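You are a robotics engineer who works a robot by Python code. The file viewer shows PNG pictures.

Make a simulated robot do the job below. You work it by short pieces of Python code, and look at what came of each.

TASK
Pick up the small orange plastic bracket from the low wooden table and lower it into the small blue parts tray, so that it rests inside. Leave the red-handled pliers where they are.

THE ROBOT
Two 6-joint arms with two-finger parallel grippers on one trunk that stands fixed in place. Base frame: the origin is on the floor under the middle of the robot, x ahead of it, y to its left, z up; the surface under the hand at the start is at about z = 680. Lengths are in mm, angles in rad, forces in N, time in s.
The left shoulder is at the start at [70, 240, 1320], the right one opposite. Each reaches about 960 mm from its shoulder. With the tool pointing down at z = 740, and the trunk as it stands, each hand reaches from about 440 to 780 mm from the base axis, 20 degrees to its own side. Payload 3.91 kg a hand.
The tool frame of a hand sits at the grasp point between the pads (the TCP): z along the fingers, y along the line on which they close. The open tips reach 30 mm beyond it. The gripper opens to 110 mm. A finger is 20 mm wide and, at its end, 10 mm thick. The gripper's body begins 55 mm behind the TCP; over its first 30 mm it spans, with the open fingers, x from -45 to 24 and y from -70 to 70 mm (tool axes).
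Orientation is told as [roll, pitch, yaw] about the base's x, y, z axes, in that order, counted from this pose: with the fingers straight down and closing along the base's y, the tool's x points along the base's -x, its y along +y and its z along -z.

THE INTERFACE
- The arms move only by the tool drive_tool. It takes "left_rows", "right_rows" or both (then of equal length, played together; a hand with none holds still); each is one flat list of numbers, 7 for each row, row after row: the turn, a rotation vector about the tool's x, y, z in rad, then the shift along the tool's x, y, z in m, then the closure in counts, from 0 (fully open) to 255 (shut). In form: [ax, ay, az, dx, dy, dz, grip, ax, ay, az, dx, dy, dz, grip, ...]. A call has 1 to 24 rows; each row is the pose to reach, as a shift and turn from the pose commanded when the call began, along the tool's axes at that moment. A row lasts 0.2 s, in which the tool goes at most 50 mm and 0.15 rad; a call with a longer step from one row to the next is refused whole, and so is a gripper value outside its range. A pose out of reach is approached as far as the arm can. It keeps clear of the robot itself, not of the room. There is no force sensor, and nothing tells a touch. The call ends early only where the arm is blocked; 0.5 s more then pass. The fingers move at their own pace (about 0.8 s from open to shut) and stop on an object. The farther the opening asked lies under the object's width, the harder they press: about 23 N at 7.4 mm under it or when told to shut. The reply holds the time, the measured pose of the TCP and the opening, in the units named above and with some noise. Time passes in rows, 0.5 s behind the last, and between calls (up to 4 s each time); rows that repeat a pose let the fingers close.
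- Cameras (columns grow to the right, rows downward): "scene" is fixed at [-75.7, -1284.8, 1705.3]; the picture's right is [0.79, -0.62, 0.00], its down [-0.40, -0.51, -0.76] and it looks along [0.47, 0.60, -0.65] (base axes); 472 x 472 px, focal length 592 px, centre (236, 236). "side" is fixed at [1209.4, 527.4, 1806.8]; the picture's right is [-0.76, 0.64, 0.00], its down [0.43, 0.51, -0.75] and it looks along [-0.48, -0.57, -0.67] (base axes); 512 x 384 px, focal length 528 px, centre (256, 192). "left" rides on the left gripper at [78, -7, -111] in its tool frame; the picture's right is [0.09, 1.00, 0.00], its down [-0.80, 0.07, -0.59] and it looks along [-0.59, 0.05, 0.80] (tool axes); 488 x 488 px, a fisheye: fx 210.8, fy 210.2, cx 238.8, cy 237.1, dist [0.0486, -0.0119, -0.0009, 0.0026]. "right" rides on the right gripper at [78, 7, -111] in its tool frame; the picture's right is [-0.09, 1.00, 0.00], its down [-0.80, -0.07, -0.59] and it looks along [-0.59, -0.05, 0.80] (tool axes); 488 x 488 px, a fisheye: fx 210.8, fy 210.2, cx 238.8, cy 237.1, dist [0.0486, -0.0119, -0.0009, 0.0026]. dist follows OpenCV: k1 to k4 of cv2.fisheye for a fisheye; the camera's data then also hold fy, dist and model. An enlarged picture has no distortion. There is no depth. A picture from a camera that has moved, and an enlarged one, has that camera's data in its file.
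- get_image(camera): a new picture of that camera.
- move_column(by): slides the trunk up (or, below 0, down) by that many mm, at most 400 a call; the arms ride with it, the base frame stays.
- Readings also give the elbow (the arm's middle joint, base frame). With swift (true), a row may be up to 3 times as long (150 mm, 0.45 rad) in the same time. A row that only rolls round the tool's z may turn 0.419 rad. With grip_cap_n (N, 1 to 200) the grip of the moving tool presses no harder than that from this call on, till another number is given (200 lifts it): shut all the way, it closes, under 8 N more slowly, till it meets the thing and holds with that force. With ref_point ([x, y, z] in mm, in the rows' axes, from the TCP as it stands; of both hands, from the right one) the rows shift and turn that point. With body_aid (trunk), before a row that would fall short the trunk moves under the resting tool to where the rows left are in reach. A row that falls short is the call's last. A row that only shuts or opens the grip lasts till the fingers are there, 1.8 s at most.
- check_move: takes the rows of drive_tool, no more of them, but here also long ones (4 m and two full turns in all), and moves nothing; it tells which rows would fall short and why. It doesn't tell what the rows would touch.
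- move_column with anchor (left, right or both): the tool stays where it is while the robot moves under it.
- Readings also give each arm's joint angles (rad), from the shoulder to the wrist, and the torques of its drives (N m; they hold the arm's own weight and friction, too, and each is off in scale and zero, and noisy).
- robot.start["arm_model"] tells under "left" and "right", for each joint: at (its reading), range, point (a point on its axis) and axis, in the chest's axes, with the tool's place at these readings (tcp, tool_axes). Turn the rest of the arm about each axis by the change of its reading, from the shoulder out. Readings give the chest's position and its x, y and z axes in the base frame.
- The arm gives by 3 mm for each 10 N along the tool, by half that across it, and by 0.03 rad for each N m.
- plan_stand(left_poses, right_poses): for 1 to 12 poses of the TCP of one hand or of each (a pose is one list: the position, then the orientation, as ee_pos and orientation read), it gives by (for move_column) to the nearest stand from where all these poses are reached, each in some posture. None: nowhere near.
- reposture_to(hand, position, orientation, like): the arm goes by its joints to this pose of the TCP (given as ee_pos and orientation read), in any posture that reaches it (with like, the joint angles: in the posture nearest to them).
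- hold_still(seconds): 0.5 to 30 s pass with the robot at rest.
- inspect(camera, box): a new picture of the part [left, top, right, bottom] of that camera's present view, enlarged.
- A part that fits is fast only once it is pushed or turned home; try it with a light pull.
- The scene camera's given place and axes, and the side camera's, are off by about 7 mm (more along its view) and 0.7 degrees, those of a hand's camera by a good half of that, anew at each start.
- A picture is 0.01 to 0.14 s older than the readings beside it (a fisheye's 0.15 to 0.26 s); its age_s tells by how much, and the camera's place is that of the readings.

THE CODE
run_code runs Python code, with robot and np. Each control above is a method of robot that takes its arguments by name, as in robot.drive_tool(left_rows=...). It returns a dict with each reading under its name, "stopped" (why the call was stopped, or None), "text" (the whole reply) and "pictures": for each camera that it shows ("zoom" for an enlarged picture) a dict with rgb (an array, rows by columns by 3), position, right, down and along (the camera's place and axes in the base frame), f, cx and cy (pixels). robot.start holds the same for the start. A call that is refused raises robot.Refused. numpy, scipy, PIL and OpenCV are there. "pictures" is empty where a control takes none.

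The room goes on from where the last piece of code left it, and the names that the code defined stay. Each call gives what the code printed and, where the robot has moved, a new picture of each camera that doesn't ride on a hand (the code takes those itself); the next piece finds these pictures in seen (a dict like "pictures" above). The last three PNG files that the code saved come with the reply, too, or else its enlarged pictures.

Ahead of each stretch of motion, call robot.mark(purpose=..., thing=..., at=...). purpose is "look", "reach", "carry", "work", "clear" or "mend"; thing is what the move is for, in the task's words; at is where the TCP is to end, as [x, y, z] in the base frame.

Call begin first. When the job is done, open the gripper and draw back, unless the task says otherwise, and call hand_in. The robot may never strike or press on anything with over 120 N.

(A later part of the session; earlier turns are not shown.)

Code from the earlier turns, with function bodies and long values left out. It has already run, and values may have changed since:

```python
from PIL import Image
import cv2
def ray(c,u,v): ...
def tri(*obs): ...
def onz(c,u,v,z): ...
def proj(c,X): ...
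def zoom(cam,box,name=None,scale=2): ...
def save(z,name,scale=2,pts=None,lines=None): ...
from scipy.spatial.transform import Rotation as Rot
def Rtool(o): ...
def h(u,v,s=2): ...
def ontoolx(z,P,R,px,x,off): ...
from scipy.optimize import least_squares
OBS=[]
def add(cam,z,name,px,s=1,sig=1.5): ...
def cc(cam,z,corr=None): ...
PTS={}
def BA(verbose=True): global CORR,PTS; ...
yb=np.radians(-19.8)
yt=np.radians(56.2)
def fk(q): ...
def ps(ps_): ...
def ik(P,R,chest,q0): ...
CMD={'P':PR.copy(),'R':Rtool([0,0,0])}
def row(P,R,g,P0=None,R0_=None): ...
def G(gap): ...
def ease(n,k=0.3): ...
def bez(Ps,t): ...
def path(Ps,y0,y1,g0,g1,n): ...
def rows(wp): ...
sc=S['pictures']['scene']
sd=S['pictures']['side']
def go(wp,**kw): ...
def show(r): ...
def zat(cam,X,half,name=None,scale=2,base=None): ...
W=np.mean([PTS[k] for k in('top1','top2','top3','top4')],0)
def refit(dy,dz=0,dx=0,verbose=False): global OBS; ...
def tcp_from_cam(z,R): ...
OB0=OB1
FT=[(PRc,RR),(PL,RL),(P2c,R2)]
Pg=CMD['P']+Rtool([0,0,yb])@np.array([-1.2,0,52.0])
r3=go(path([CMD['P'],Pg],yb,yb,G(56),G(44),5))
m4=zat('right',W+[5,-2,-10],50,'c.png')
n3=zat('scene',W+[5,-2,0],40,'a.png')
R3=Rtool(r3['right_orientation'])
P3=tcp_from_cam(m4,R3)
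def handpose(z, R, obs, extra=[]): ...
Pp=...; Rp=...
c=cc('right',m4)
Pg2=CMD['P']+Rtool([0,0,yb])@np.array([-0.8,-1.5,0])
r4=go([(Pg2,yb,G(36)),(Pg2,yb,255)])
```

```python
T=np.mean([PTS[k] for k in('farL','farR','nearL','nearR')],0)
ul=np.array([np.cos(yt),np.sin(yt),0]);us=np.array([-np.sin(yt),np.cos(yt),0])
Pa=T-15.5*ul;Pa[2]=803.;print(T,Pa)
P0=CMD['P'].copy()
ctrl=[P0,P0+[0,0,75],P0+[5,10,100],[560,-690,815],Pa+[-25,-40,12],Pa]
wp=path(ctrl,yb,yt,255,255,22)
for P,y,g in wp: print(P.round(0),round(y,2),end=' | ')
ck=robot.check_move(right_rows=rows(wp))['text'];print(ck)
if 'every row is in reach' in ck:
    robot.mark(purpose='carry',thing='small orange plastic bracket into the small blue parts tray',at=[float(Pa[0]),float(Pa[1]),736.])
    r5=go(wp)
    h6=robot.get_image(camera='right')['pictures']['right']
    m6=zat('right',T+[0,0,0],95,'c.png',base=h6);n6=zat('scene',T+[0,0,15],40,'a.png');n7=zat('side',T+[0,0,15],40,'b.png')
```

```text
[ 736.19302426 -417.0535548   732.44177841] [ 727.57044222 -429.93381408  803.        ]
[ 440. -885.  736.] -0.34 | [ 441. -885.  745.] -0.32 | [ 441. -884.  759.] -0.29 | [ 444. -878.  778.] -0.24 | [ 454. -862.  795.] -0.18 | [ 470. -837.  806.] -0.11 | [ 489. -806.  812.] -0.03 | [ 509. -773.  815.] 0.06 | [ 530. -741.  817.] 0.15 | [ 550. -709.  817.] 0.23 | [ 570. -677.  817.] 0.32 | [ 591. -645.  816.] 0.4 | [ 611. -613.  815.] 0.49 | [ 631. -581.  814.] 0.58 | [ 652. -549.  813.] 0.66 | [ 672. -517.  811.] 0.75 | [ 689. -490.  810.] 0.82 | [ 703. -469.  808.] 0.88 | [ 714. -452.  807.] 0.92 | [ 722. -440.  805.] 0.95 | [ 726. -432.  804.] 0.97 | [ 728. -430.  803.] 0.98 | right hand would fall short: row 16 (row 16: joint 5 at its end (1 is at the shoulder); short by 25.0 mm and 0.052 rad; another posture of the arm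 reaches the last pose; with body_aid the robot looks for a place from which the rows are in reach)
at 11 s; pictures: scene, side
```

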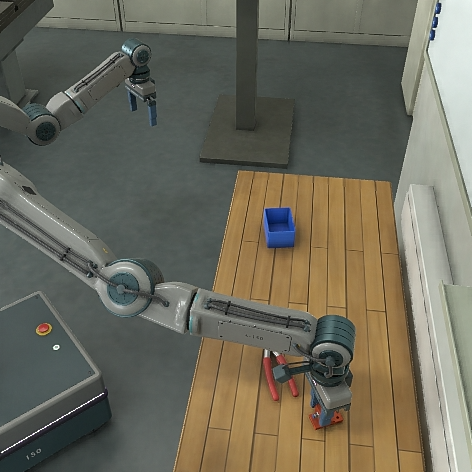

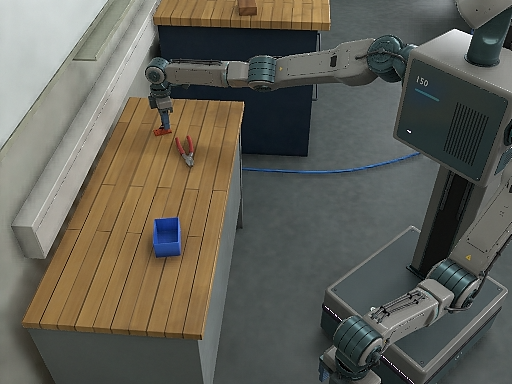

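```python
ch=np.array(r4['chest position'])
def qs(wp):
    q=np.array(r4['right_joint angles']);o=[]
    for P,y,g in wp:
        q,e=ik(P,Rtool([0,0,y]),ch,q);o.append(round(q[5],2))
    return o
print(qs(wp))
Pa[2]=802.
ctrl=[P0,P0+[0,0,70],P0+[10,5,75],[640,-725,800],Pa+[-8,-55,3],Pa]
wp=path(ctrl,yb,yt,255,255,22);print(qs(wp))
for P,y,g in wp: print(P.round(0),round(y,2),end=' | ')
ck=robot.check_move(right_rows=rows(wp))['text'];print(ck)
```

```text
[np.float64(-1.49), np.float64(-1.52), np.float64(-1.56), np.float64(-1.61), np.float64(-1.67), np.float64(-1.72), np.float64(-1.76), np.float64(-1.8), np.float64(-1.84), np.float64(-1.88), np.float64(-1.91), np.float64(-1.94), np.float64(-1.96), np.float64(-1.98), np.float64(-1.99), np.float64(-1.99), np.float64(-1.99), np.float64(-1.98), np.float64(-1.96), np.float64(-1.95), np.float64(-1.95), np.float64(-1.94)]
[np.float64(-1.49), np.float64(-1.52), np.float64(-1.55), np.float64(-1.6), np.float64(-1.65), np.float64(-1.69), np.float64(-1.72), np.float64(-1.76), np.float64(-1.79), np.float64(-1.82), np.float64(-1.84), np.float64(-1.86), np.float64(-1.88), np.float64(-1.9), np.float64(-1.91), np.float64(-1.92), np.float64(-1.92), np.float64(-1.93), np.float64(-1.93), np.float64(-1.94), np.float64(-1.94), np.float64(-1.94)]
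[ 440. -885.  736.] -0.34 | [ 441. -885.  744.] -0.32 | [ 442. -884.  759.] -0.29 | [ 450. -877.  776.] -0.24 | [ 466. -862.  788.] -0.18 | [ 488. -840.  795.] -0.11 | [ 513. -813.  799.] -0.03 | [ 537. -784.  801.] 0.06 | [ 560. -754.  802.] 0.15 | [ 583. -724.  802.] 0.23 | [ 604. -693.  803.] 0.32 | [ 625. -661.  803.] 0.4 | [ 644. -628.  803.] 0.49 | [ 663. -595.  803.] 0.58 | [ 680. -562.  803.] 0.66 | [ 695. -528.  803.] 0.75 | [ 707. -498.  803.] 0.82 | [ 716. -474.  803.] 0.88 | [ 722. -455.  803.] 0.92 | [ 725. -441.  802.] 0.95 | [ 727. -433.  802.] 0.97 | [ 728. -430.  802.] 0.98 | every row is in reach
at 11 s; pictures: scene, side
```

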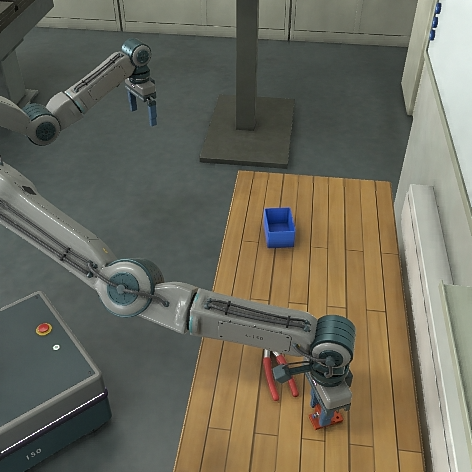

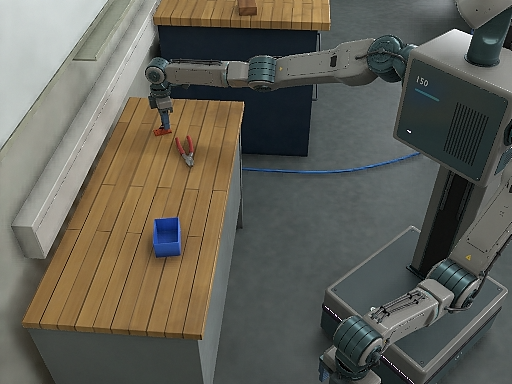

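```python
robot.mark(purpose='carry',thing='small orange plastic bracket into the small blue parts tray',at=[float(Pa[0]),float(Pa[1]),736.])
r5=go(wp)
h6=robot.get_image(camera='right')['pictures']['right']
m6=zat('right',T+[0,0,0],80,'c.png',base=h6);n6=zat('scene',T+[0,0,15],40,'a.png');n7=zat('side',T+[0,0,15],36,'b.png')
```

```text
None {'t': 16.0, 'left_ee_pos': [724.0, 239.4, 770.5], 'right_ee_pos': [725.6, -428.2, 804.2], 'right_orientation': [0.002, 0.004, 0.979], 'right_finger_gap': 0.0, 'right_joint angles': [0.904, 0.314, 0.0, 1.052, 0.208, -1.97, -1.145], 'right_joint torques': [23.69, 6.31, 0.41, 6.11, -0.05, -0.08, -0.1], 'right_elbow': [390.3, -366.9, 877.5], "right joints allow a turn about the tool's z of": [4.014, -1.745], 'chest position': [4.2, -0.6, 1100.5]}
at 16 s; pictures: scene, side, c.png, a.png, b.png
```

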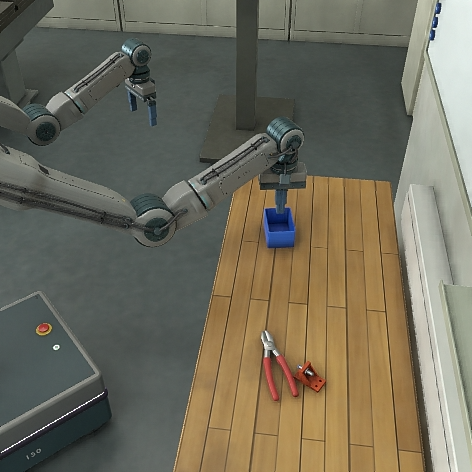

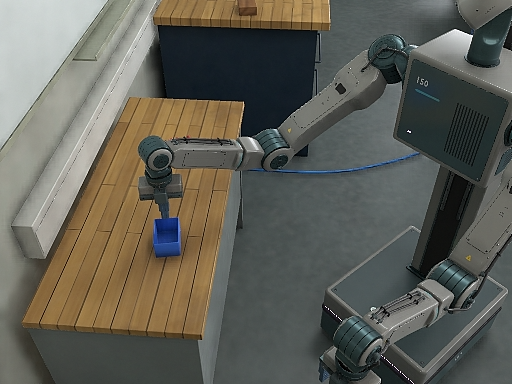

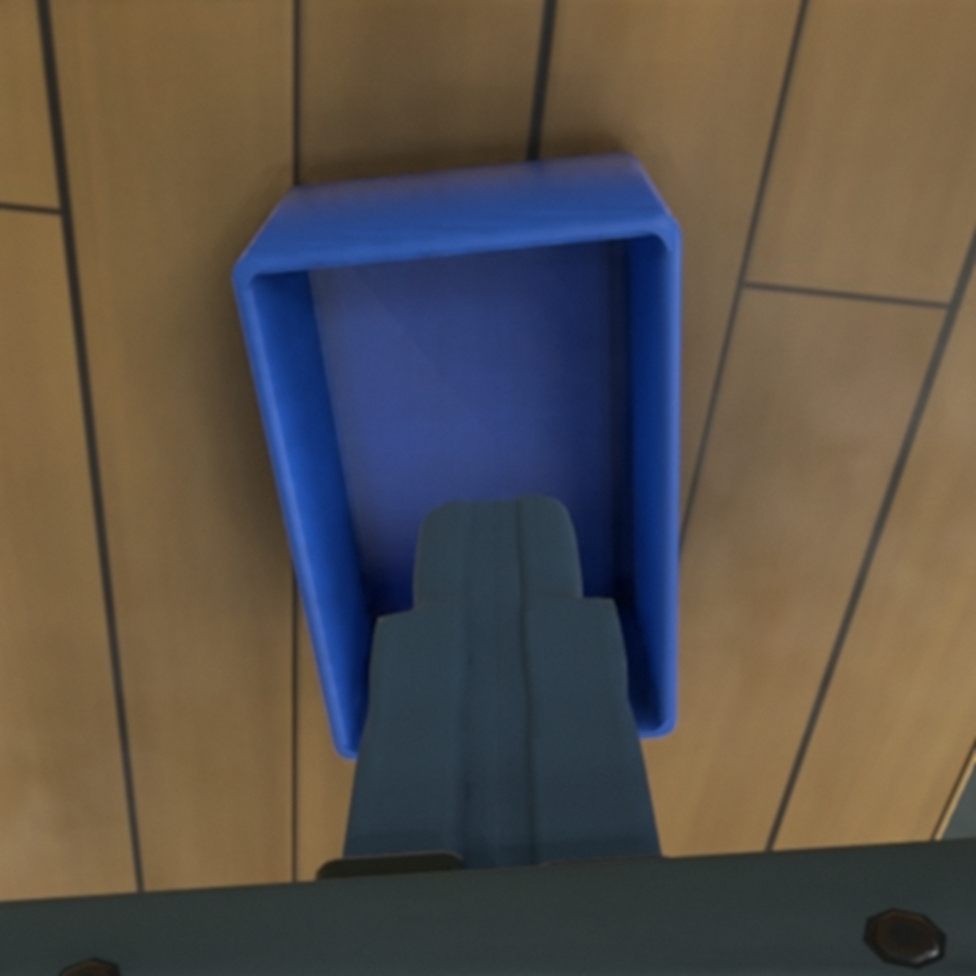

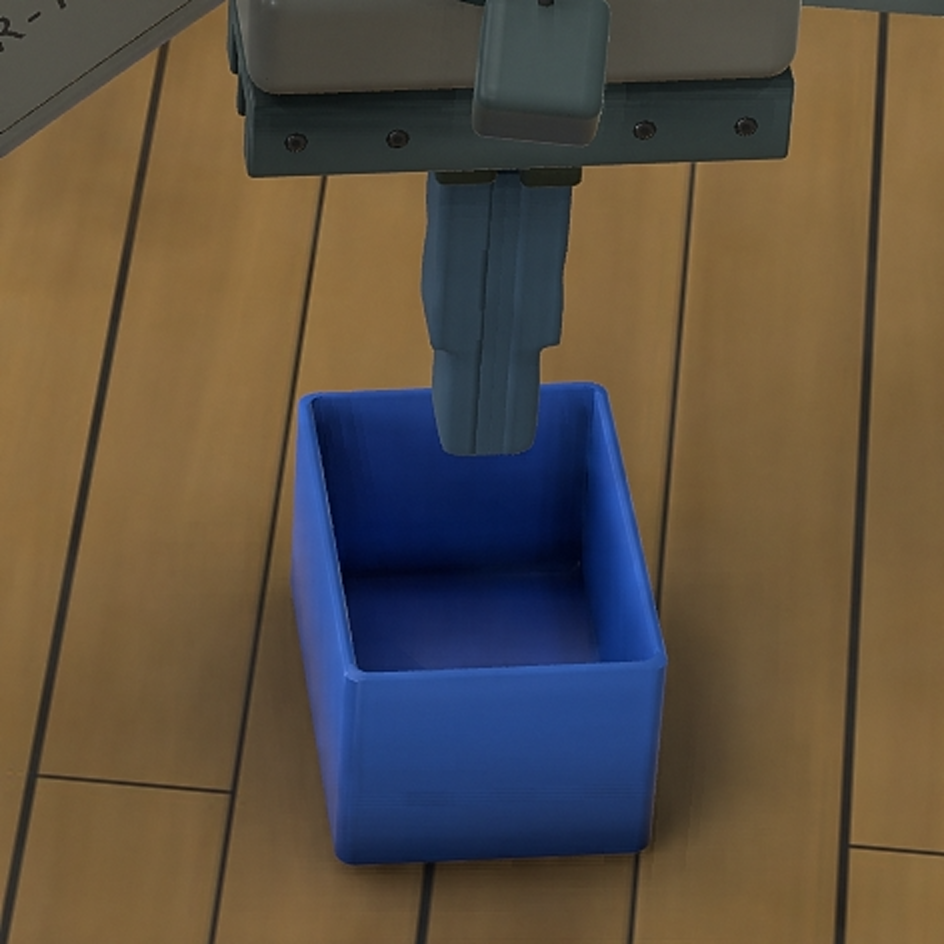

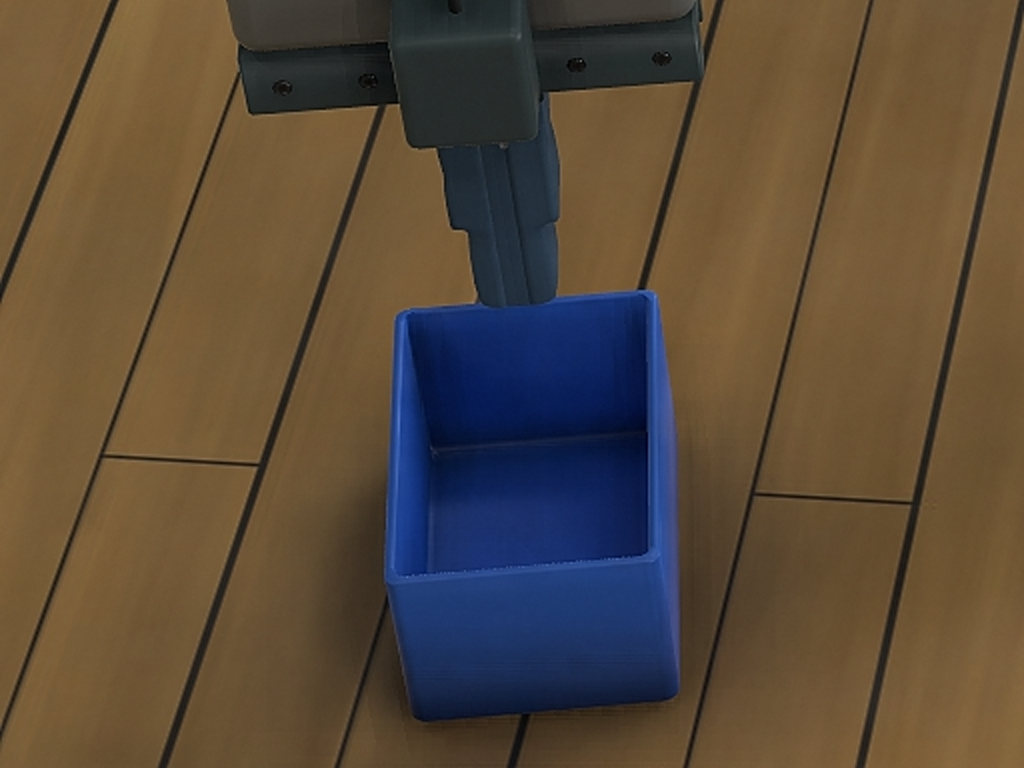

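```python
q1=zoom('scene',[270,336,350,416],'a.png')
q2=zoom('side',[135,120,215,180],'b.png')
sc2=seen['scene']['rgb'];sd2=seen['side']['rgb']
a=np.hstack([sc['rgb'][320:440,245:355],sc2[320:440,245:355]]);b=np.hstack([sd['rgb'][110:180,130:240],sd2[110:180,130:240]])
Image.fromarray(cv2.resize(np.vstack([a,b]),None,fx=5,fy=5,interpolation=cv2.INTER_CUBIC)).save('c.png')
```

```text
at 16 s; pictures: a.png, b.png, c.png
```

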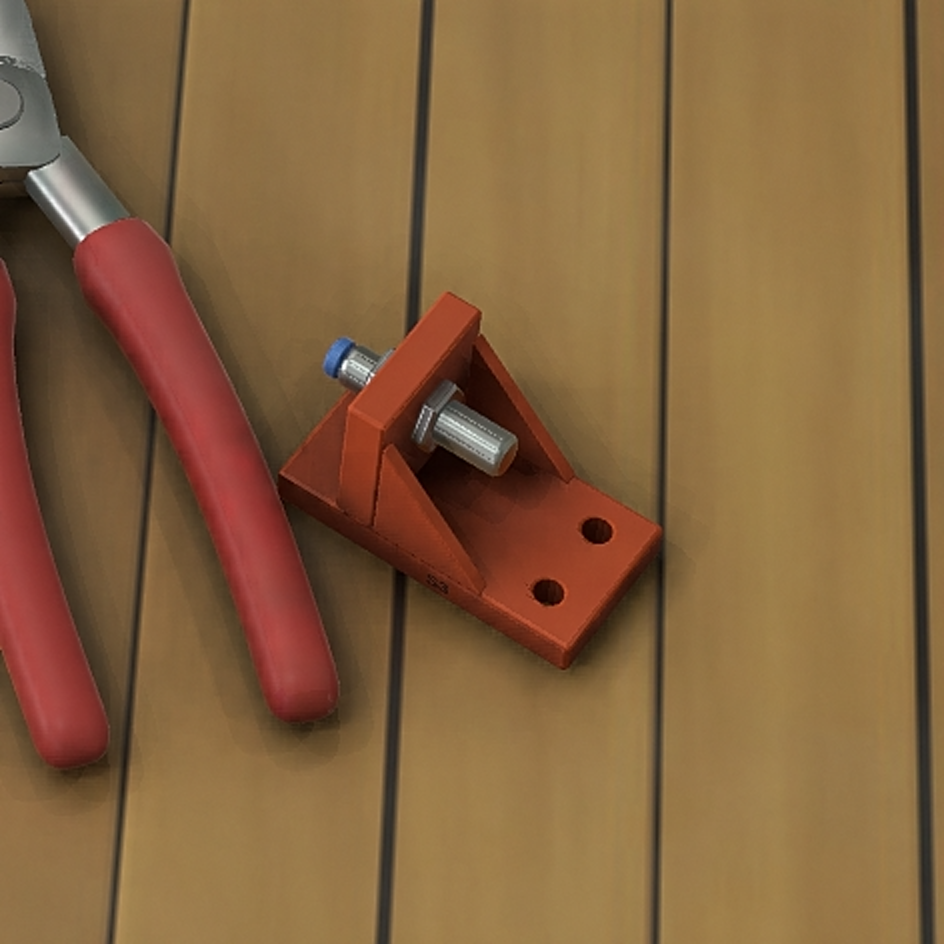

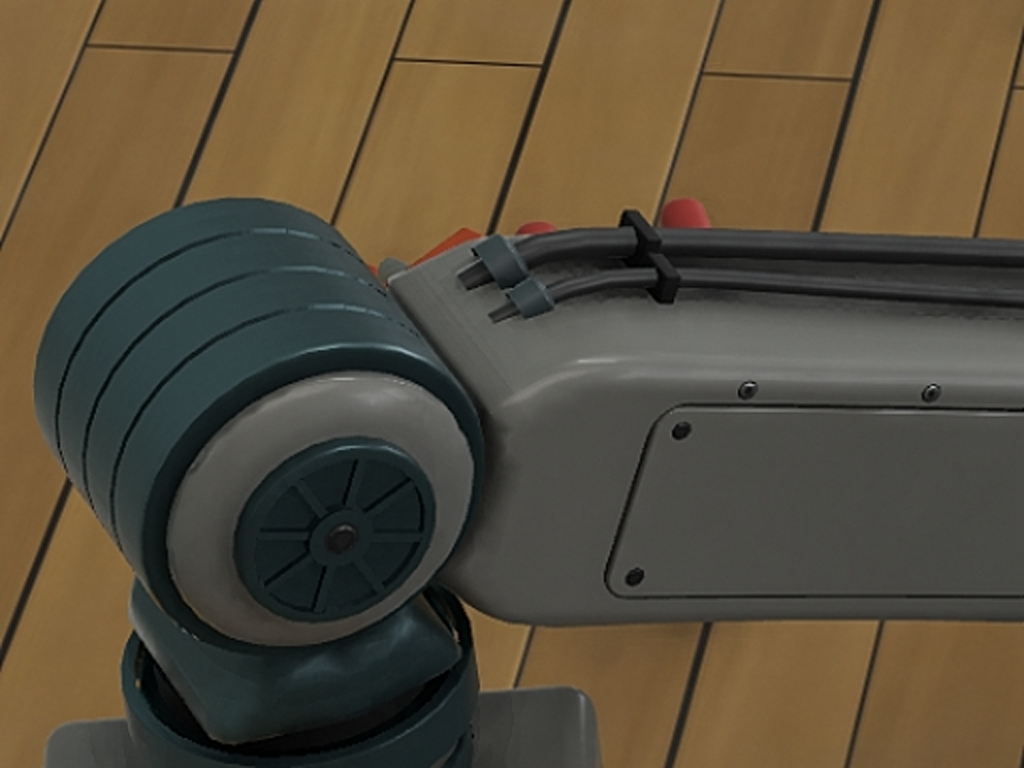

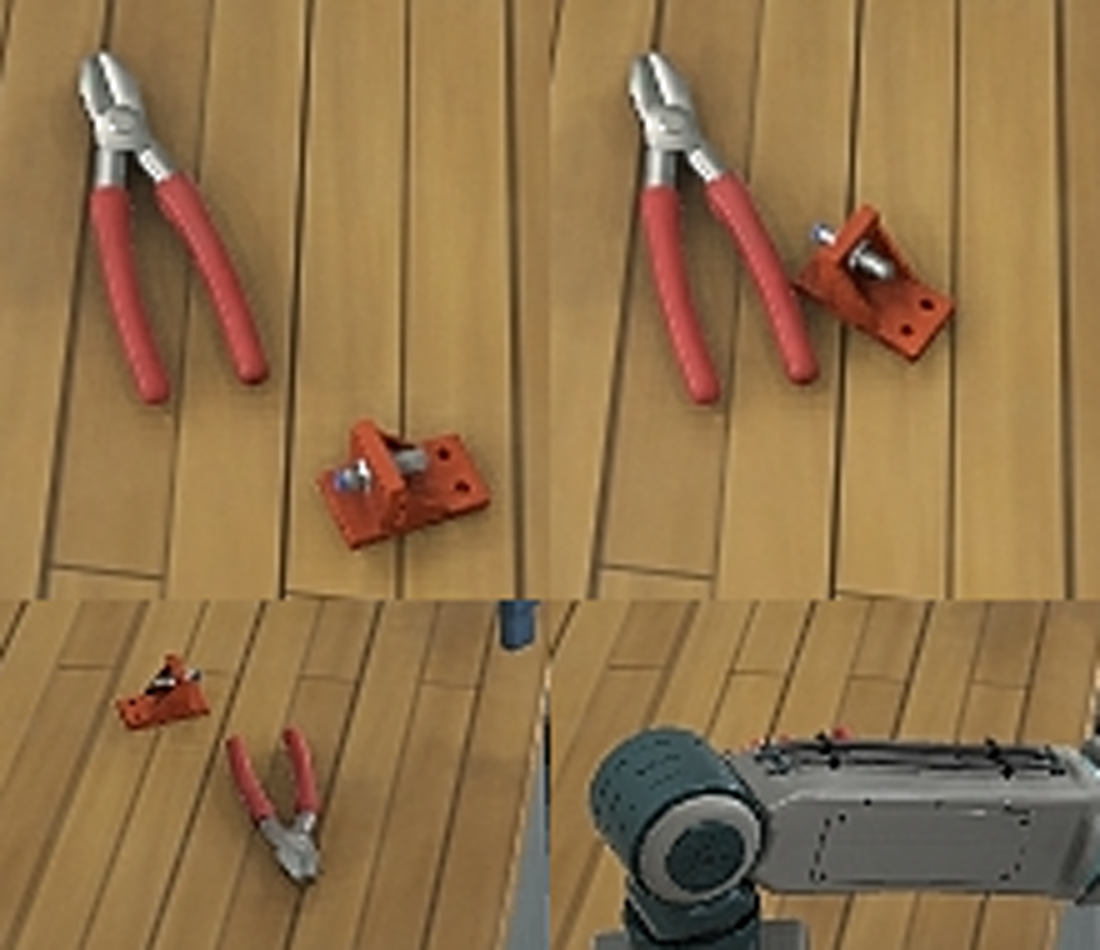

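```python
cq=cc('scene',q1)
B={}
for n,p,z in [('hole1',(597,530),683.7),('hole2',(548,592),683.7),('c1',(662,529),683.5),('c2',(568,652),683.5),('c4',(280,472),683.5),('top1',(449,292),712.6),('top2',(481,310),712.6),('top3',(383,426),712.6),('top4',(349,408),712.6)]:
    B[n]=onz(cq,*h(*p),z);print(n,B[n])
def fit2(Aa,Bb):
    a=np.array(Aa)[:,:2];b=np.array(Bb)[:,:2];ca,cb=a.mean(0),b.mean(0);H=(a-ca).T@(b-cb);th=np.arctan2(H[0,1]-H[1,0],H[0,0]+H[1,1]);R=np.array([[np.cos(th),-np.sin(th)],[np.sin(th),np.cos(th)]])
    return th,R,cb-R@ca,np.linalg.norm((a-ca)@R.T+cb-b,axis=1).round(1)
th,Rf,tf,e=fit2([PTS[n] for n in B],[B[n] for n in B]);print(np.degrees(th),e)
W2=np.r_[Rf@W[:2]+tf,W[2]];yb2=yb+th+np.radians(0.4);print(W2,np.degrees(yb2))
ub=np.array([np.cos(yb2),np.sin(yb2),0]);vb=np.array([-np.sin(yb2),np.cos(yb2),0])
for p in [(247,410),(277,490),(300,555),(322,625),(339,690),(305,720)]:
    X=onz(cq,*h(*p),685);print('handle edge',X,round((X-W2)@ub,1),round((X-W2)@vb,1))
# tray
R5=Rtool(r5['right_orientation']);P5=tcp_from_cam(m6,R5);print(P5)
for n,L in {'s4':[(745,285),(232,792),(754,493)],'s5':[(62,212),(848,846),(261,465)],'s7':[(949,306),(37,775),(916,503)],'inNL':[(668,234),(359,671),(647,296)],'inNR':[(248,276),(657,659),(408,315)],'inFL':[(668,729),(313,400),(648,553)],'inFR':[None,(595,388),(398,575)]}.items():
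    for (cam,z),p in zip((('right',m6),('scene',n6),('side',n7)),L):
        if p: OB0.append((cam,z,n,np.array(h(*p)),1.5))
refit(1.0,0,-.3,True)
```

```text
hole1 [ 500.3 -820.6  683.7]
hole2 [ 484.6 -824.6  683.7]
c1 [ 509.5 -827.3  683.5]
c2 [ 479.  -835.5  683.5]
c4 [ 464.7 -777.4  683.5]
top1 [ 498.1 -781.8  712.6]
top2 [ 499.8 -788.1  712.6]
top3 [ 469.7 -795.6  712.6]
top4 [ 467.6 -789.2  712.6]
-56.56154081093305 [0.2 0.1 0.3 0.7 0.1 0.6 0.3 0.4 0.3]
[ 483.93283367 -789.92687644  712.75257281] -75.96154081093306
handle edge [ 468.2 -764.8  685. ] -28.2 -9.2
handle edge [ 461.  -780.7  685. ] -14.5 -20.0
handle edge [ 455.1 -793.2  685. ] -3.8 -28.8
handle edge [ 448.5 -806.1  685. ] 7.1 -38.3
handle edge [ 442.  -817.6  685. ] 16.7 -47.4
handle edge [ 433.4 -818.5  685. ] 15.5 -56.0
[ 725.98977226 -428.11485953  804.17511095]
scene [-7.2 -4.2 -6.5] [-0.49 -0.16 -0.29]
side [-2.  -2.1  6.7] [-0.44  0.24  0.28]
right [-2.2  3.   1.2] [ 0.53 -0.23  0.08]
left [ 1.  -0.5  6.5] [-0.01  0.32  0.09]
  res right c3 [-1.2  3.8]
  res side top2 [-0.5 -4.7]
  res right s5 [ 2.8 -0.3]
blue [ 422.3 -878.6  701.4]
c1 [ 483.  -883.2  683.3]
c2 [ 472.8 -912.7  683.2]
c3 [ 427.4 -863.4  681.7]
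c4 [ 416.9 -893.2  683. ]
farL [ 735.6 -358.2  732.6]
farR [ 792.1 -396.5  732.6]
hole1 [ 472.5 -887.4  684. ]
hole2 [ 467.2 -902.7  683.9]
inFL [ 736.4 -360.5  733.2]
inFR [ 789.4 -396.6  732.7]
inNL [ 683.8 -438.7  732.9]
inNR [ 737.8 -474.9  732.8]
nearL [ 681.3 -439.1  732.5]
nearR [ 737.9 -477.2  732.1]
s1 [ 384.1 -891.   677.3]
s2 [ 415.2 -921.9  677.2]
s3 [ 448.  -954.8  677.3]
s4 [ 677.9 -405.6  677.5]
s5 [ 774.6 -502.6  677.4]
s6 [ 479.2 -985.7  677.3]
s7 [ 646.9 -374.7  677.4]
top1 [ 439.5 -867.3  711.5]
top2 [ 445.1 -870.   712.6]
top3 [ 434.9 -899.4  712.7]
top4 [ 428.6 -897.1  712.8]
1.0 0 -0.3 rms 1.76 wall in tool [ 0.6  0.  72.9] table 677.3 rim 732.6
at 16 s; pictures: none, as the robot has not moved
```

```python
y2=yb2+np.pi;yt2=yt+np.pi/2
Ph=W2+10*ub+2*vb;Ph[2]=757.
P0=CMD['P'].copy()
wp=path([P0,[690,-600,800],Ph+[40,40,55],Ph],yt,y2,255,G(42),16)
wp=[(P,y,G(42) if i>=6 else round(255+(G(42)-255)*(i+1)/7)) for i,(P,y,g) in enumerate(wp)]
Tin=np.mean([PTS[k] for k in('inFL','inFR','inNL','inNR')],0);print(Tin)
fut=[(np.r_[Ph[:2],711.],y2,G(42)),(np.r_[Ph[:2],750.],y2,G(42)),(np.array([640,-620,782.]),(y2+yt2)/2,G(42)),(np.r_[Tin[:2],782.],yt2,G(42)),(np.r_[Tin[:2],712.],yt2,G(42)),(np.r_[Tin[:2],802.],yt2,G(42))]
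ck=robot.check_move(right_rows=rows(wp+fut))['text'];print(ck)
for P,y,g in wp: print(P.round(0),round(y,2),g,end=' | ')
if 'every row is in reach' in ck:
    robot.mark(purpose='mend',thing='small orange plastic bracket, slipped onto the table: grasp it again',at=[float(Ph[0]),float(Ph[1]),711.])
    r6=go(wp)
    h7=robot.get_image(camera='right')['pictures']['right']
    m7=zat('right',W2+10*ub+[0,0,-15],55,'c.png',base=h7);n8=zat('scene',W2+[0,0,0],40,'a.png');n9=zat('side',W2+[0,0,0],32,'b.png')
```

```text
[ 736.82727926 -417.67168834  732.90118631]
every row is in reach
[ 727. -434.  802.] 0.99 241 | [ 724. -446.  802.] 1.01 227 | [ 718. -467.  802.] 1.05 213 | [ 708. -494.  802.] 1.11 200 | [ 692. -529.  802.] 1.17 186 | [ 674. -565.  802.] 1.25 172 | [ 653. -600.  802.] 1.32 158.0 | [ 631. -633.  801.] 1.4 158.0 | [ 607. -666.  799.] 1.47 158.0 | [ 582. -698.  796.] 1.55 158.0 | [ 556. -728.  792.] 1.62 158.0 | [ 531. -756.  785.] 1.69 158.0 | [ 511. -776.  776.] 1.75 158.0 | [ 498. -790.  767.] 1.78 158.0 | [ 491. -797.  760.] 1.81 158.0 | [ 488. -799.  757.] 1.82 158.0 | None {'t': 19.9, 'left_ee_pos': [724.0, 239.0, 770.7], 'right_ee_pos': [485.1, -799.7, 758.9], 'right_orientation': [0.007, -0.001, 1.818], 'right_finger_gap': 42.0, 'right_joint angles': [0.496, 1.04, 0.0, 0.913, 0.866, -1.676, -2.379], 'right_joint torques': [11.6, 23.56, 0.29, 4.0, -0.2, -0.1, -0.11], 'right_elbow': [185.9, -597.1, 927.3], "right joints allow a turn about the tool's z of": [5.236, -0.524], 'chest position': [4.2, -2.6, 1100.5]}
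at 20 s; pictures: scene, side, c.png, a.png, b.png
```

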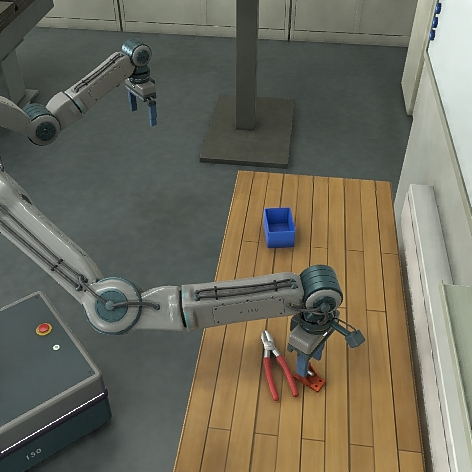

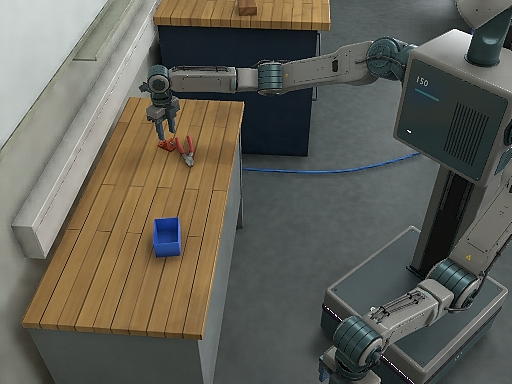

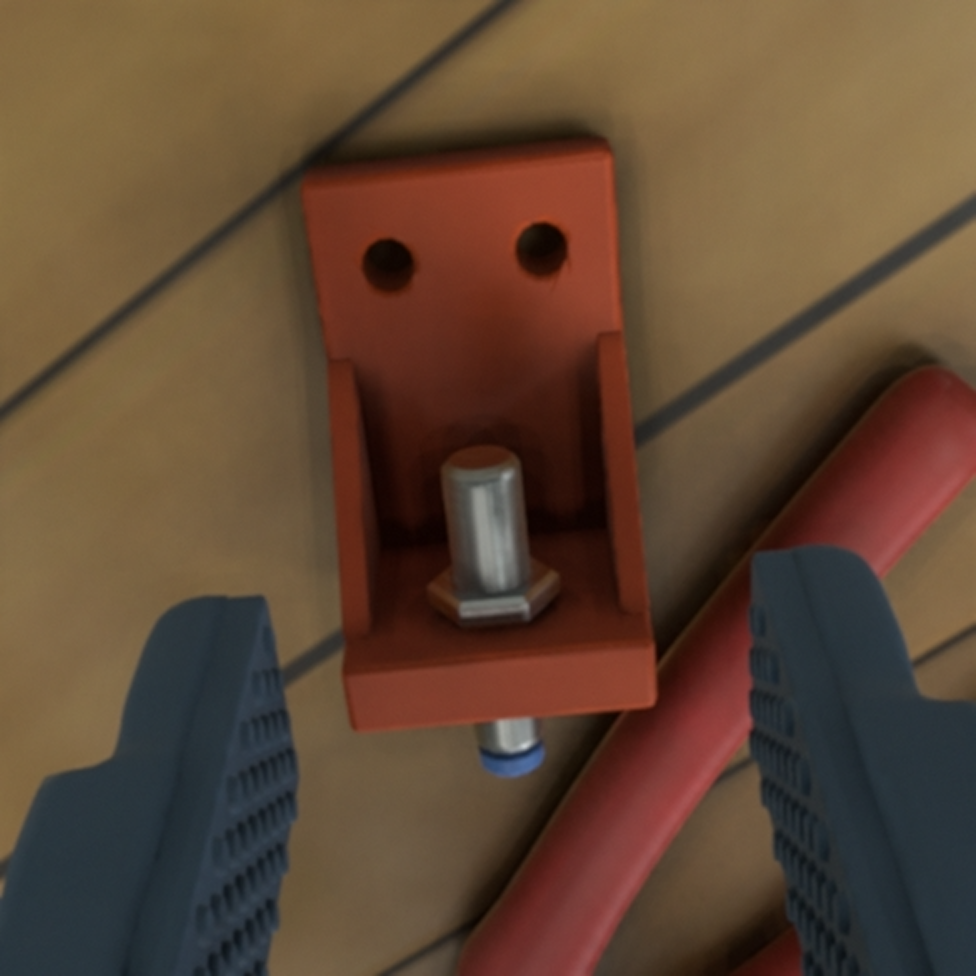

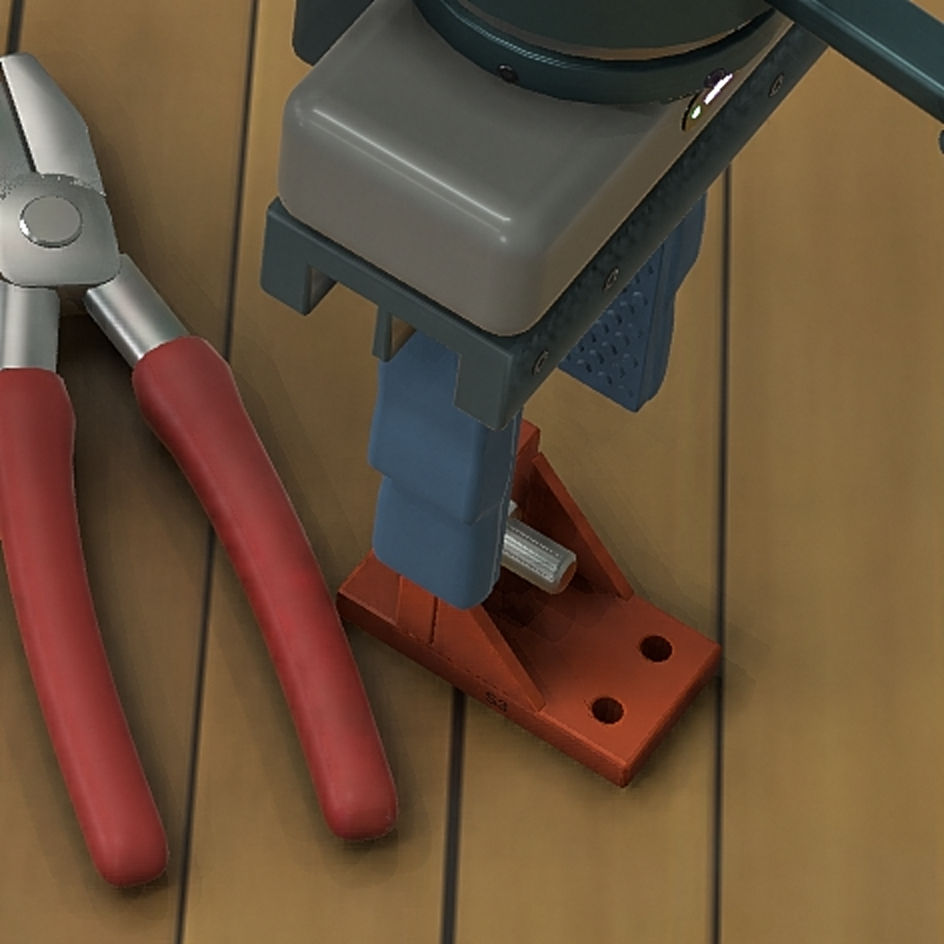

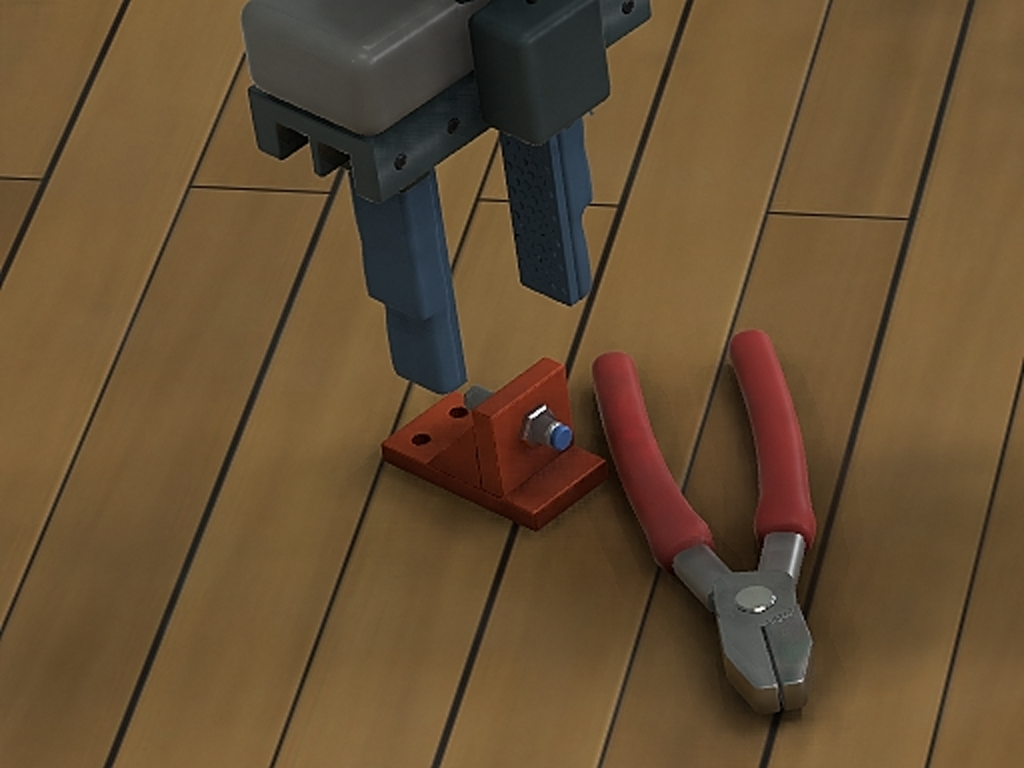

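```python
R6=Rtool(r6['right_orientation']);P6=tcp_from_cam(m7,R6);print(P6);FT.append((P6,R6))
def refit(dy,dz=0,dx=0,verbose=False):
    global OBS
    OBS=[]
    for o in OB0:
        if not isinstance(o[2],str):
            P,R=min(FT,key=lambda f:abs((f[1].T@(o[2]-f[0]))[2]-30)+abs(abs((f[1].T@(o[2]-f[0]))[0])-10)+0.01*np.linalg.norm(o[2]-f[0]));t=R.T@(o[2]-P);t=t+[np.sign(t[0])*dx,np.sign(t[1])*dy,dz];o=(o[0],o[1],P+R@t,o[3],o[4])
        OBS.append(o)
    BA(verbose)
for cam,z,t,px in [('right',m7,(10,-21,30),(264,596)),('right',m7,(10,21,30),(754,554)),('scene',n8,(10,-21,30),(636,412)),('side',n9,(-10,21,30),(570,306)),('side',n9,(10,21,30),(521,283))]:
    OB0.append((cam,z,P6+R6@np.array(t),np.array(h(*px)),1.5))
D={'Bhole1':[(388,264),(655,648),(421,439)],'Bhole2':[(541,248),(607,710),(458,412)],'Bc1':[(303,183),(721,649),(383,444)],'Bc2':[(610,151),(626,769),None],'Bc4':[None,(339,592),(606,461)],'Btop1':[(354,730),None,(490,419)],'Btop2':[(346,675),(540,429),(473,408)],'Btop3':[(654,644),None,(547,358)],'Btop4':[(656,706),None,(564,366)]}
for n,L in D.items():
    for (cam,z),p in zip((('right',m7),('scene',n8),('side',n9)),L):
        if p: OB0.append((cam,z,n,np.array(h(*p)),2.0))
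refit(1.0,0,-.3,False)
for k in D: print(k,PTS[k].round(1),(R6.T@(PTS[k]-P6)).round(1))
c7=cc('right',m7);c9=cc('side',n9);c8=cc('scene',n8)
for zz in (684,687):
  for p in [(660,660),(700,610),(750,550),(830,460),(900,378)]:
    X=onz(c7,*h(*p),zz);print('hand',zz,(R6.T@(X-P6)).round(1))
for p in [(594,385),(604,425),(620,475)]:
    X=onz(c9,*h(*p),684);print('side',(R6.T@(X-P6)).round(1))
for p in [(337,610),(358,675),(381,750)]:
    X=onz(c8,*h(*p),684);print('scene',(R6.T@(X-P6)).round(1))
print('handle tip',tri((c8,*h(362,808)),(c9,*h(611,367)),(c7,*h(935,410))))
print('table',PTS['s1'][2])
```

```text
[ 484.62039995 -799.84084396  759.3317754 ]
Bhole1 [ 500.9 -821.5  684.2] [ 25.  -11.   75.1]
Bhole2 [ 485.2 -825.6  684.2] [25.2  5.2 75.2]
Bc1 [ 510.6 -828.   683.1] [ 33.7 -18.8  76.1]
Bc2 [ 479.8 -836.   683.3] [33.9 12.9 76.1]
Bc4 [ 464.9 -778.2  683.8] [-25.7  13.3  75.7]
Btop1 [ 498.5 -781.7  713.6] [-14.1 -18.2  45.7]
Btop2 [ 499.9 -788.5  714. ] [ -7.2 -17.9  45.3]
Btop3 [ 469.2 -796.3  713. ] [-7.1 13.8 46.4]
Btop4 [ 467.5 -789.5  713.4] [-14.2  13.7  46. ]
hand 684 [-24.6  16.2  75.5]
hand 684 [-18.2  21.2  75.5]
hand 684 [-11.1  27.2  75.5]
hand 684 [-0.9 36.3 75.6]
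hand 684 [ 7.8 43.7 75.6]
hand 687 [-23.   16.1  72.5]
hand 687 [-16.8  20.9  72.5]
hand 687 [-9.7 26.9 72.5]
hand 687 [ 0.4 35.8 72.6]
hand 687 [ 8.9 43.1 72.6]
side [ 1.9 38.6 75.6]
side [-13.6  25.7  75.5]
side [-33.6  10.4  75.4]
scene [-23.9  17.   75.5]
scene [-13.5  26.   75.5]
scene [-1.7 36.4 75.6]
handle tip (array([ 438.3, -814.7,  684.2]), [1.0, 0.3, 0.8])
table 677.3101126387533
at 20 s; pictures: none, as the robot has not moved
```

```python
Rg=Rtool([0,0,y2])
P1=CMD['P']+Rg@np.array([0.5,-1.3,35.0])
r7=go(path([CMD['P'],P1],y2,y2,G(42),G(42),4))
m8=zat('right',W2+10*ub+[0,0,-15],62,'c.png');n10=zat('scene',W2+[0,0,0],40,'a.png');n11=zat('side',W2+[0,0,0],32,'b.png')
R7=Rtool(r7['right_orientation']);P7=tcp_from_cam(m8,R7);print(P7,CMD['P'])
for k in D: print(k,(R7.T@(PTS[k]-P7)).round(1))
```

```text
None {'t': 21.2, 'left_ee_pos': [724.0, 239.1, 770.6], 'right_ee_pos': [487.7, -798.4, 724.9], 'right_orientation': [0.007, -0.001, 1.818], 'right_finger_gap': 42.0, 'right_joint angles': [0.499, 0.997, 0.0, 0.848, 0.827, -1.616, -2.409], 'right_joint torques': [12.39, 22.68, 0.52, 4.13, -0.2, -0.04, -0.13], 'right_elbow': [192.3, -584.9, 916.2], "right joints allow a turn about the tool's z of": [5.411, -0.524], 'chest position': [4.3, -2.6, 1100.5]}
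[ 487.62039995 -798.24084396  723.7317754 ] [ 489.68129095 -799.31278284  722.        ]
Bhole1 [25.8 -7.5 39.5]
Bhole2 [26.   8.8 39.6]
Bc1 [ 34.5 -15.3  40.5]
Bc2 [34.7 16.5 40.5]
Bc4 [-24.9  16.9  40.1]
Btop1 [-13.3 -14.7  10.1]
Btop2 [ -6.4 -14.4   9.7]
Btop3 [-6.4 17.3 10.8]
Btop4 [-13.4  17.3  10.5]
at 21 s; pictures: scene, side, c.png, a.png, b.png
```

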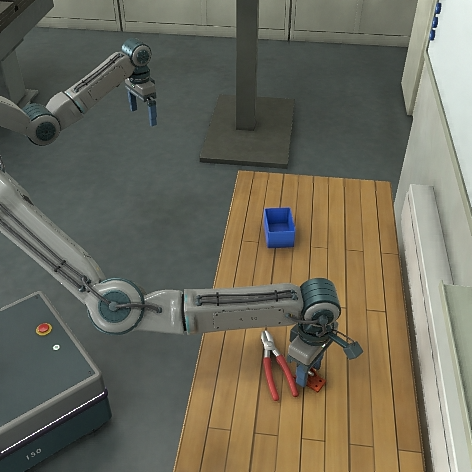

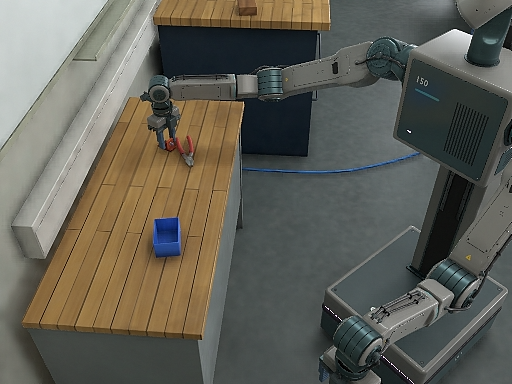

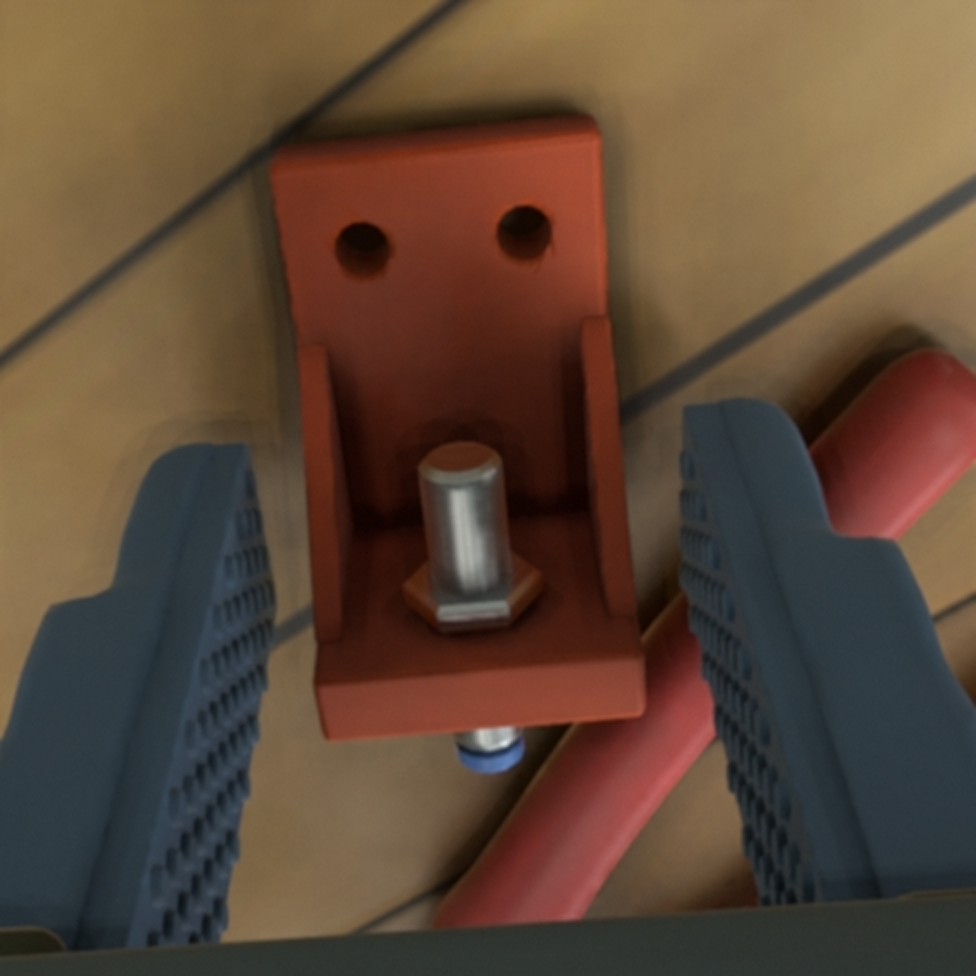

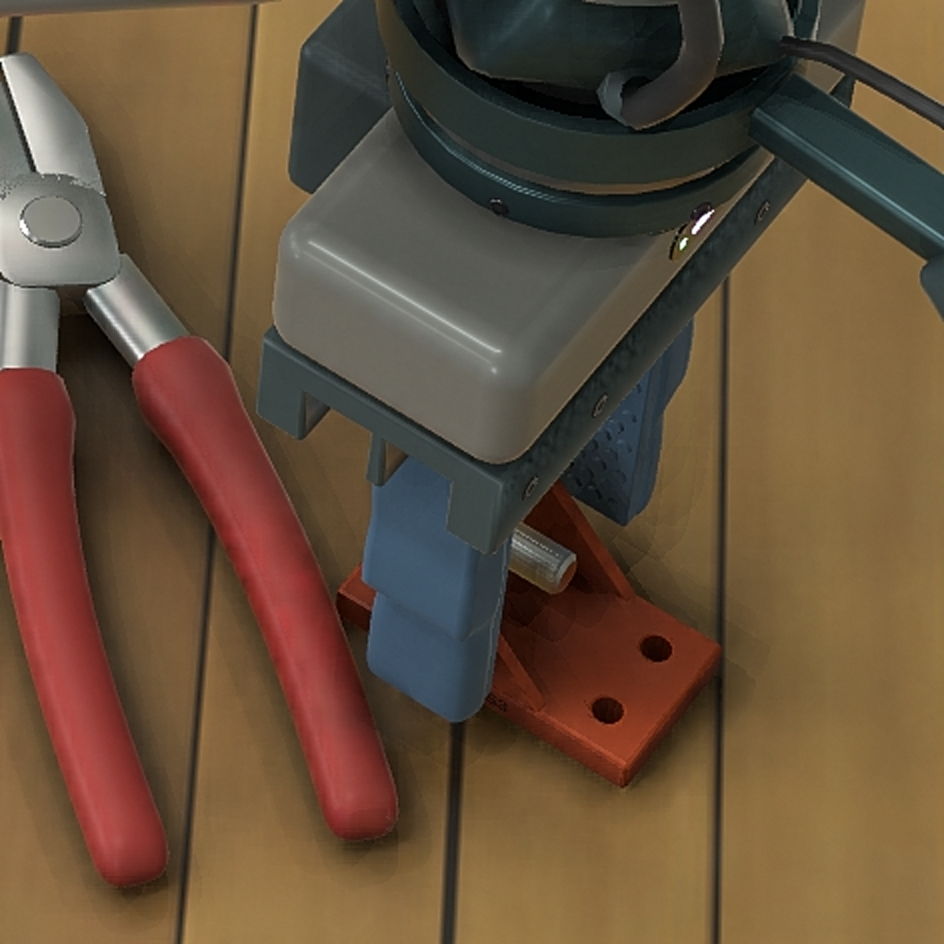

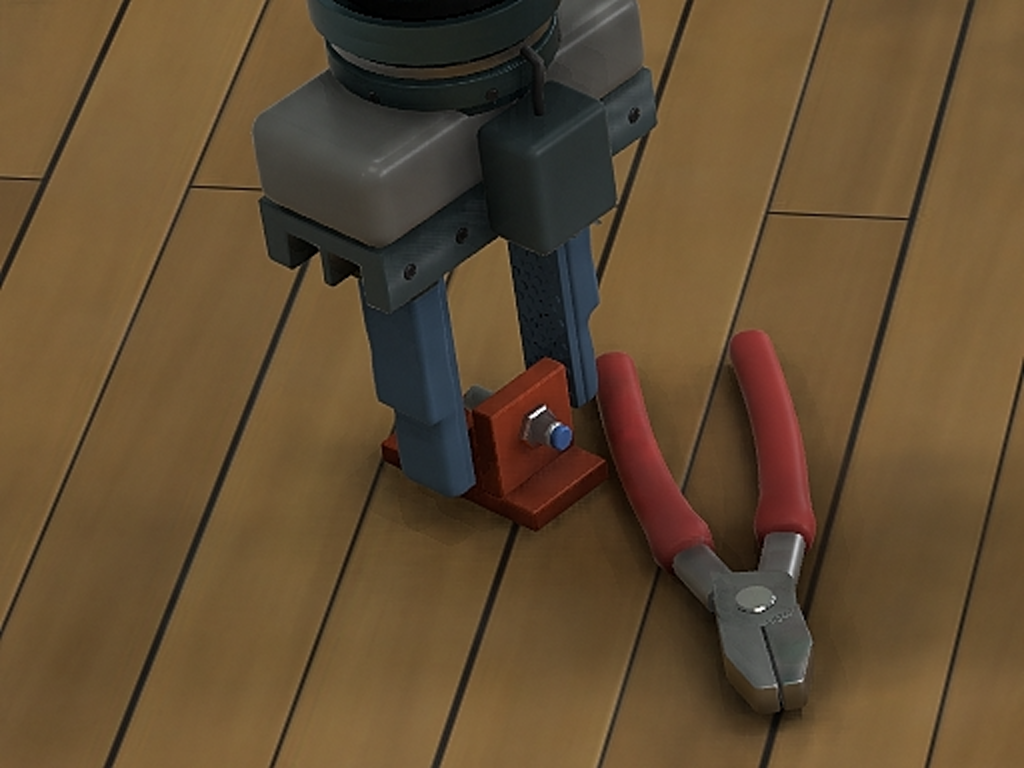

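```python
Pp,Rp=handpose(m8,R7,[('Bhole1',(363,250)),('Bhole2',(524,233)),('Bc1',(272,168)),('Bc2',(600,134)),('Btop1',(326,740)),('Btop2',(316,686)),('Btop3',(643,654)),('Btop4',(644,715))],[('scene',n10,(9.7,-22,30),(625,525)),('side',n11,(-9.7,22,30),(579,408))])
for k in D: print(k,(Rp.T@(PTS[k]-Pp)).round(1))
print(Pp,Pp[2]-30-677.3)
for p in [(660,660),(700,610),(750,550),(830,460)]:
    X=onz(c7,*h(*p),684);print('handle',(Rp.T@(X-Pp)).round(1))
```

```text
[-1.218e+00 -1.072e+00 -4.640e-01 -1.000e-03 -1.000e-03 -0.000e+00] 1.9
Bhole1 [25.  -8.9 39.1]
Bhole2 [25.2  7.3 39.2]
Bc1 [ 33.7 -16.7  40.1]
Bc2 [33.9 15.  40.1]
Bc4 [-25.7  15.4  39.6]
Btop1 [-14.1 -16.1   9.6]
Btop2 [ -7.2 -15.8   9.2]
Btop3 [-7.1 15.9 10.3]
Btop4 [-14.2  15.8  10. ]
[ 486.40230253 -799.3126889   723.26780487] 15.967804871816725
handle [-24.6  18.3  39.4]
handle [-18.2  23.3  39.4]
handle [-11.1  29.3  39.5]
handle [-0.9 38.4 39.5]
at 21 s; pictures: none, as the robot has not moved
```

```python
Pc=CMD['P'].copy();P1=Pc+Rg@np.array([0,-0.7,12.5])
r8=go([(Pc,y2,G(35.5)),(Pc+(P1-Pc)*.3,y2,G(35.5)),(Pc+(P1-Pc)*.75,y2,G(35.5)),(P1,y2,G(35.5)),(P1,y2,255)])
BOX=None
hb=robot.get_image(camera='right')['pictures']['right'];pc=proj(cc('right',hb),W2+14*ub+[0,0,-18]);BOX=[int(pc[0]-70),int(pc[1]-70),int(pc[0]+70),int(pc[1]+70)]
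m9=zoom('right',BOX,'c.png');n12=zat('scene',W2+[0,0,0],40,'a.png');n13=zat('side',W2+[0,0,0],32,'b.png')
```

```text
None {'t': 23.3, 'left_ee_pos': [724.0, 239.0, 770.5], 'right_ee_pos': [486.9, -797.3, 710.3], 'right_orientation': [0.0, 0.003, 1.818], 'right_finger_gap': 31.8, 'right_joint angles': [0.492, 0.984, 0.0, 0.833, 0.822, -1.587, -2.416], 'right_joint torques': [11.66, 23.72, 0.35, 4.56, -0.08, -0.12, -0.07], 'right_elbow': [192.2, -581.2, 909.8], "right joints allow a turn about the tool's z of": [5.411, -0.524], 'chest position': [4.4, -2.7, 1100.5]}
at 23 s; pictures: scene, side, c.png, a.png, b.png
```

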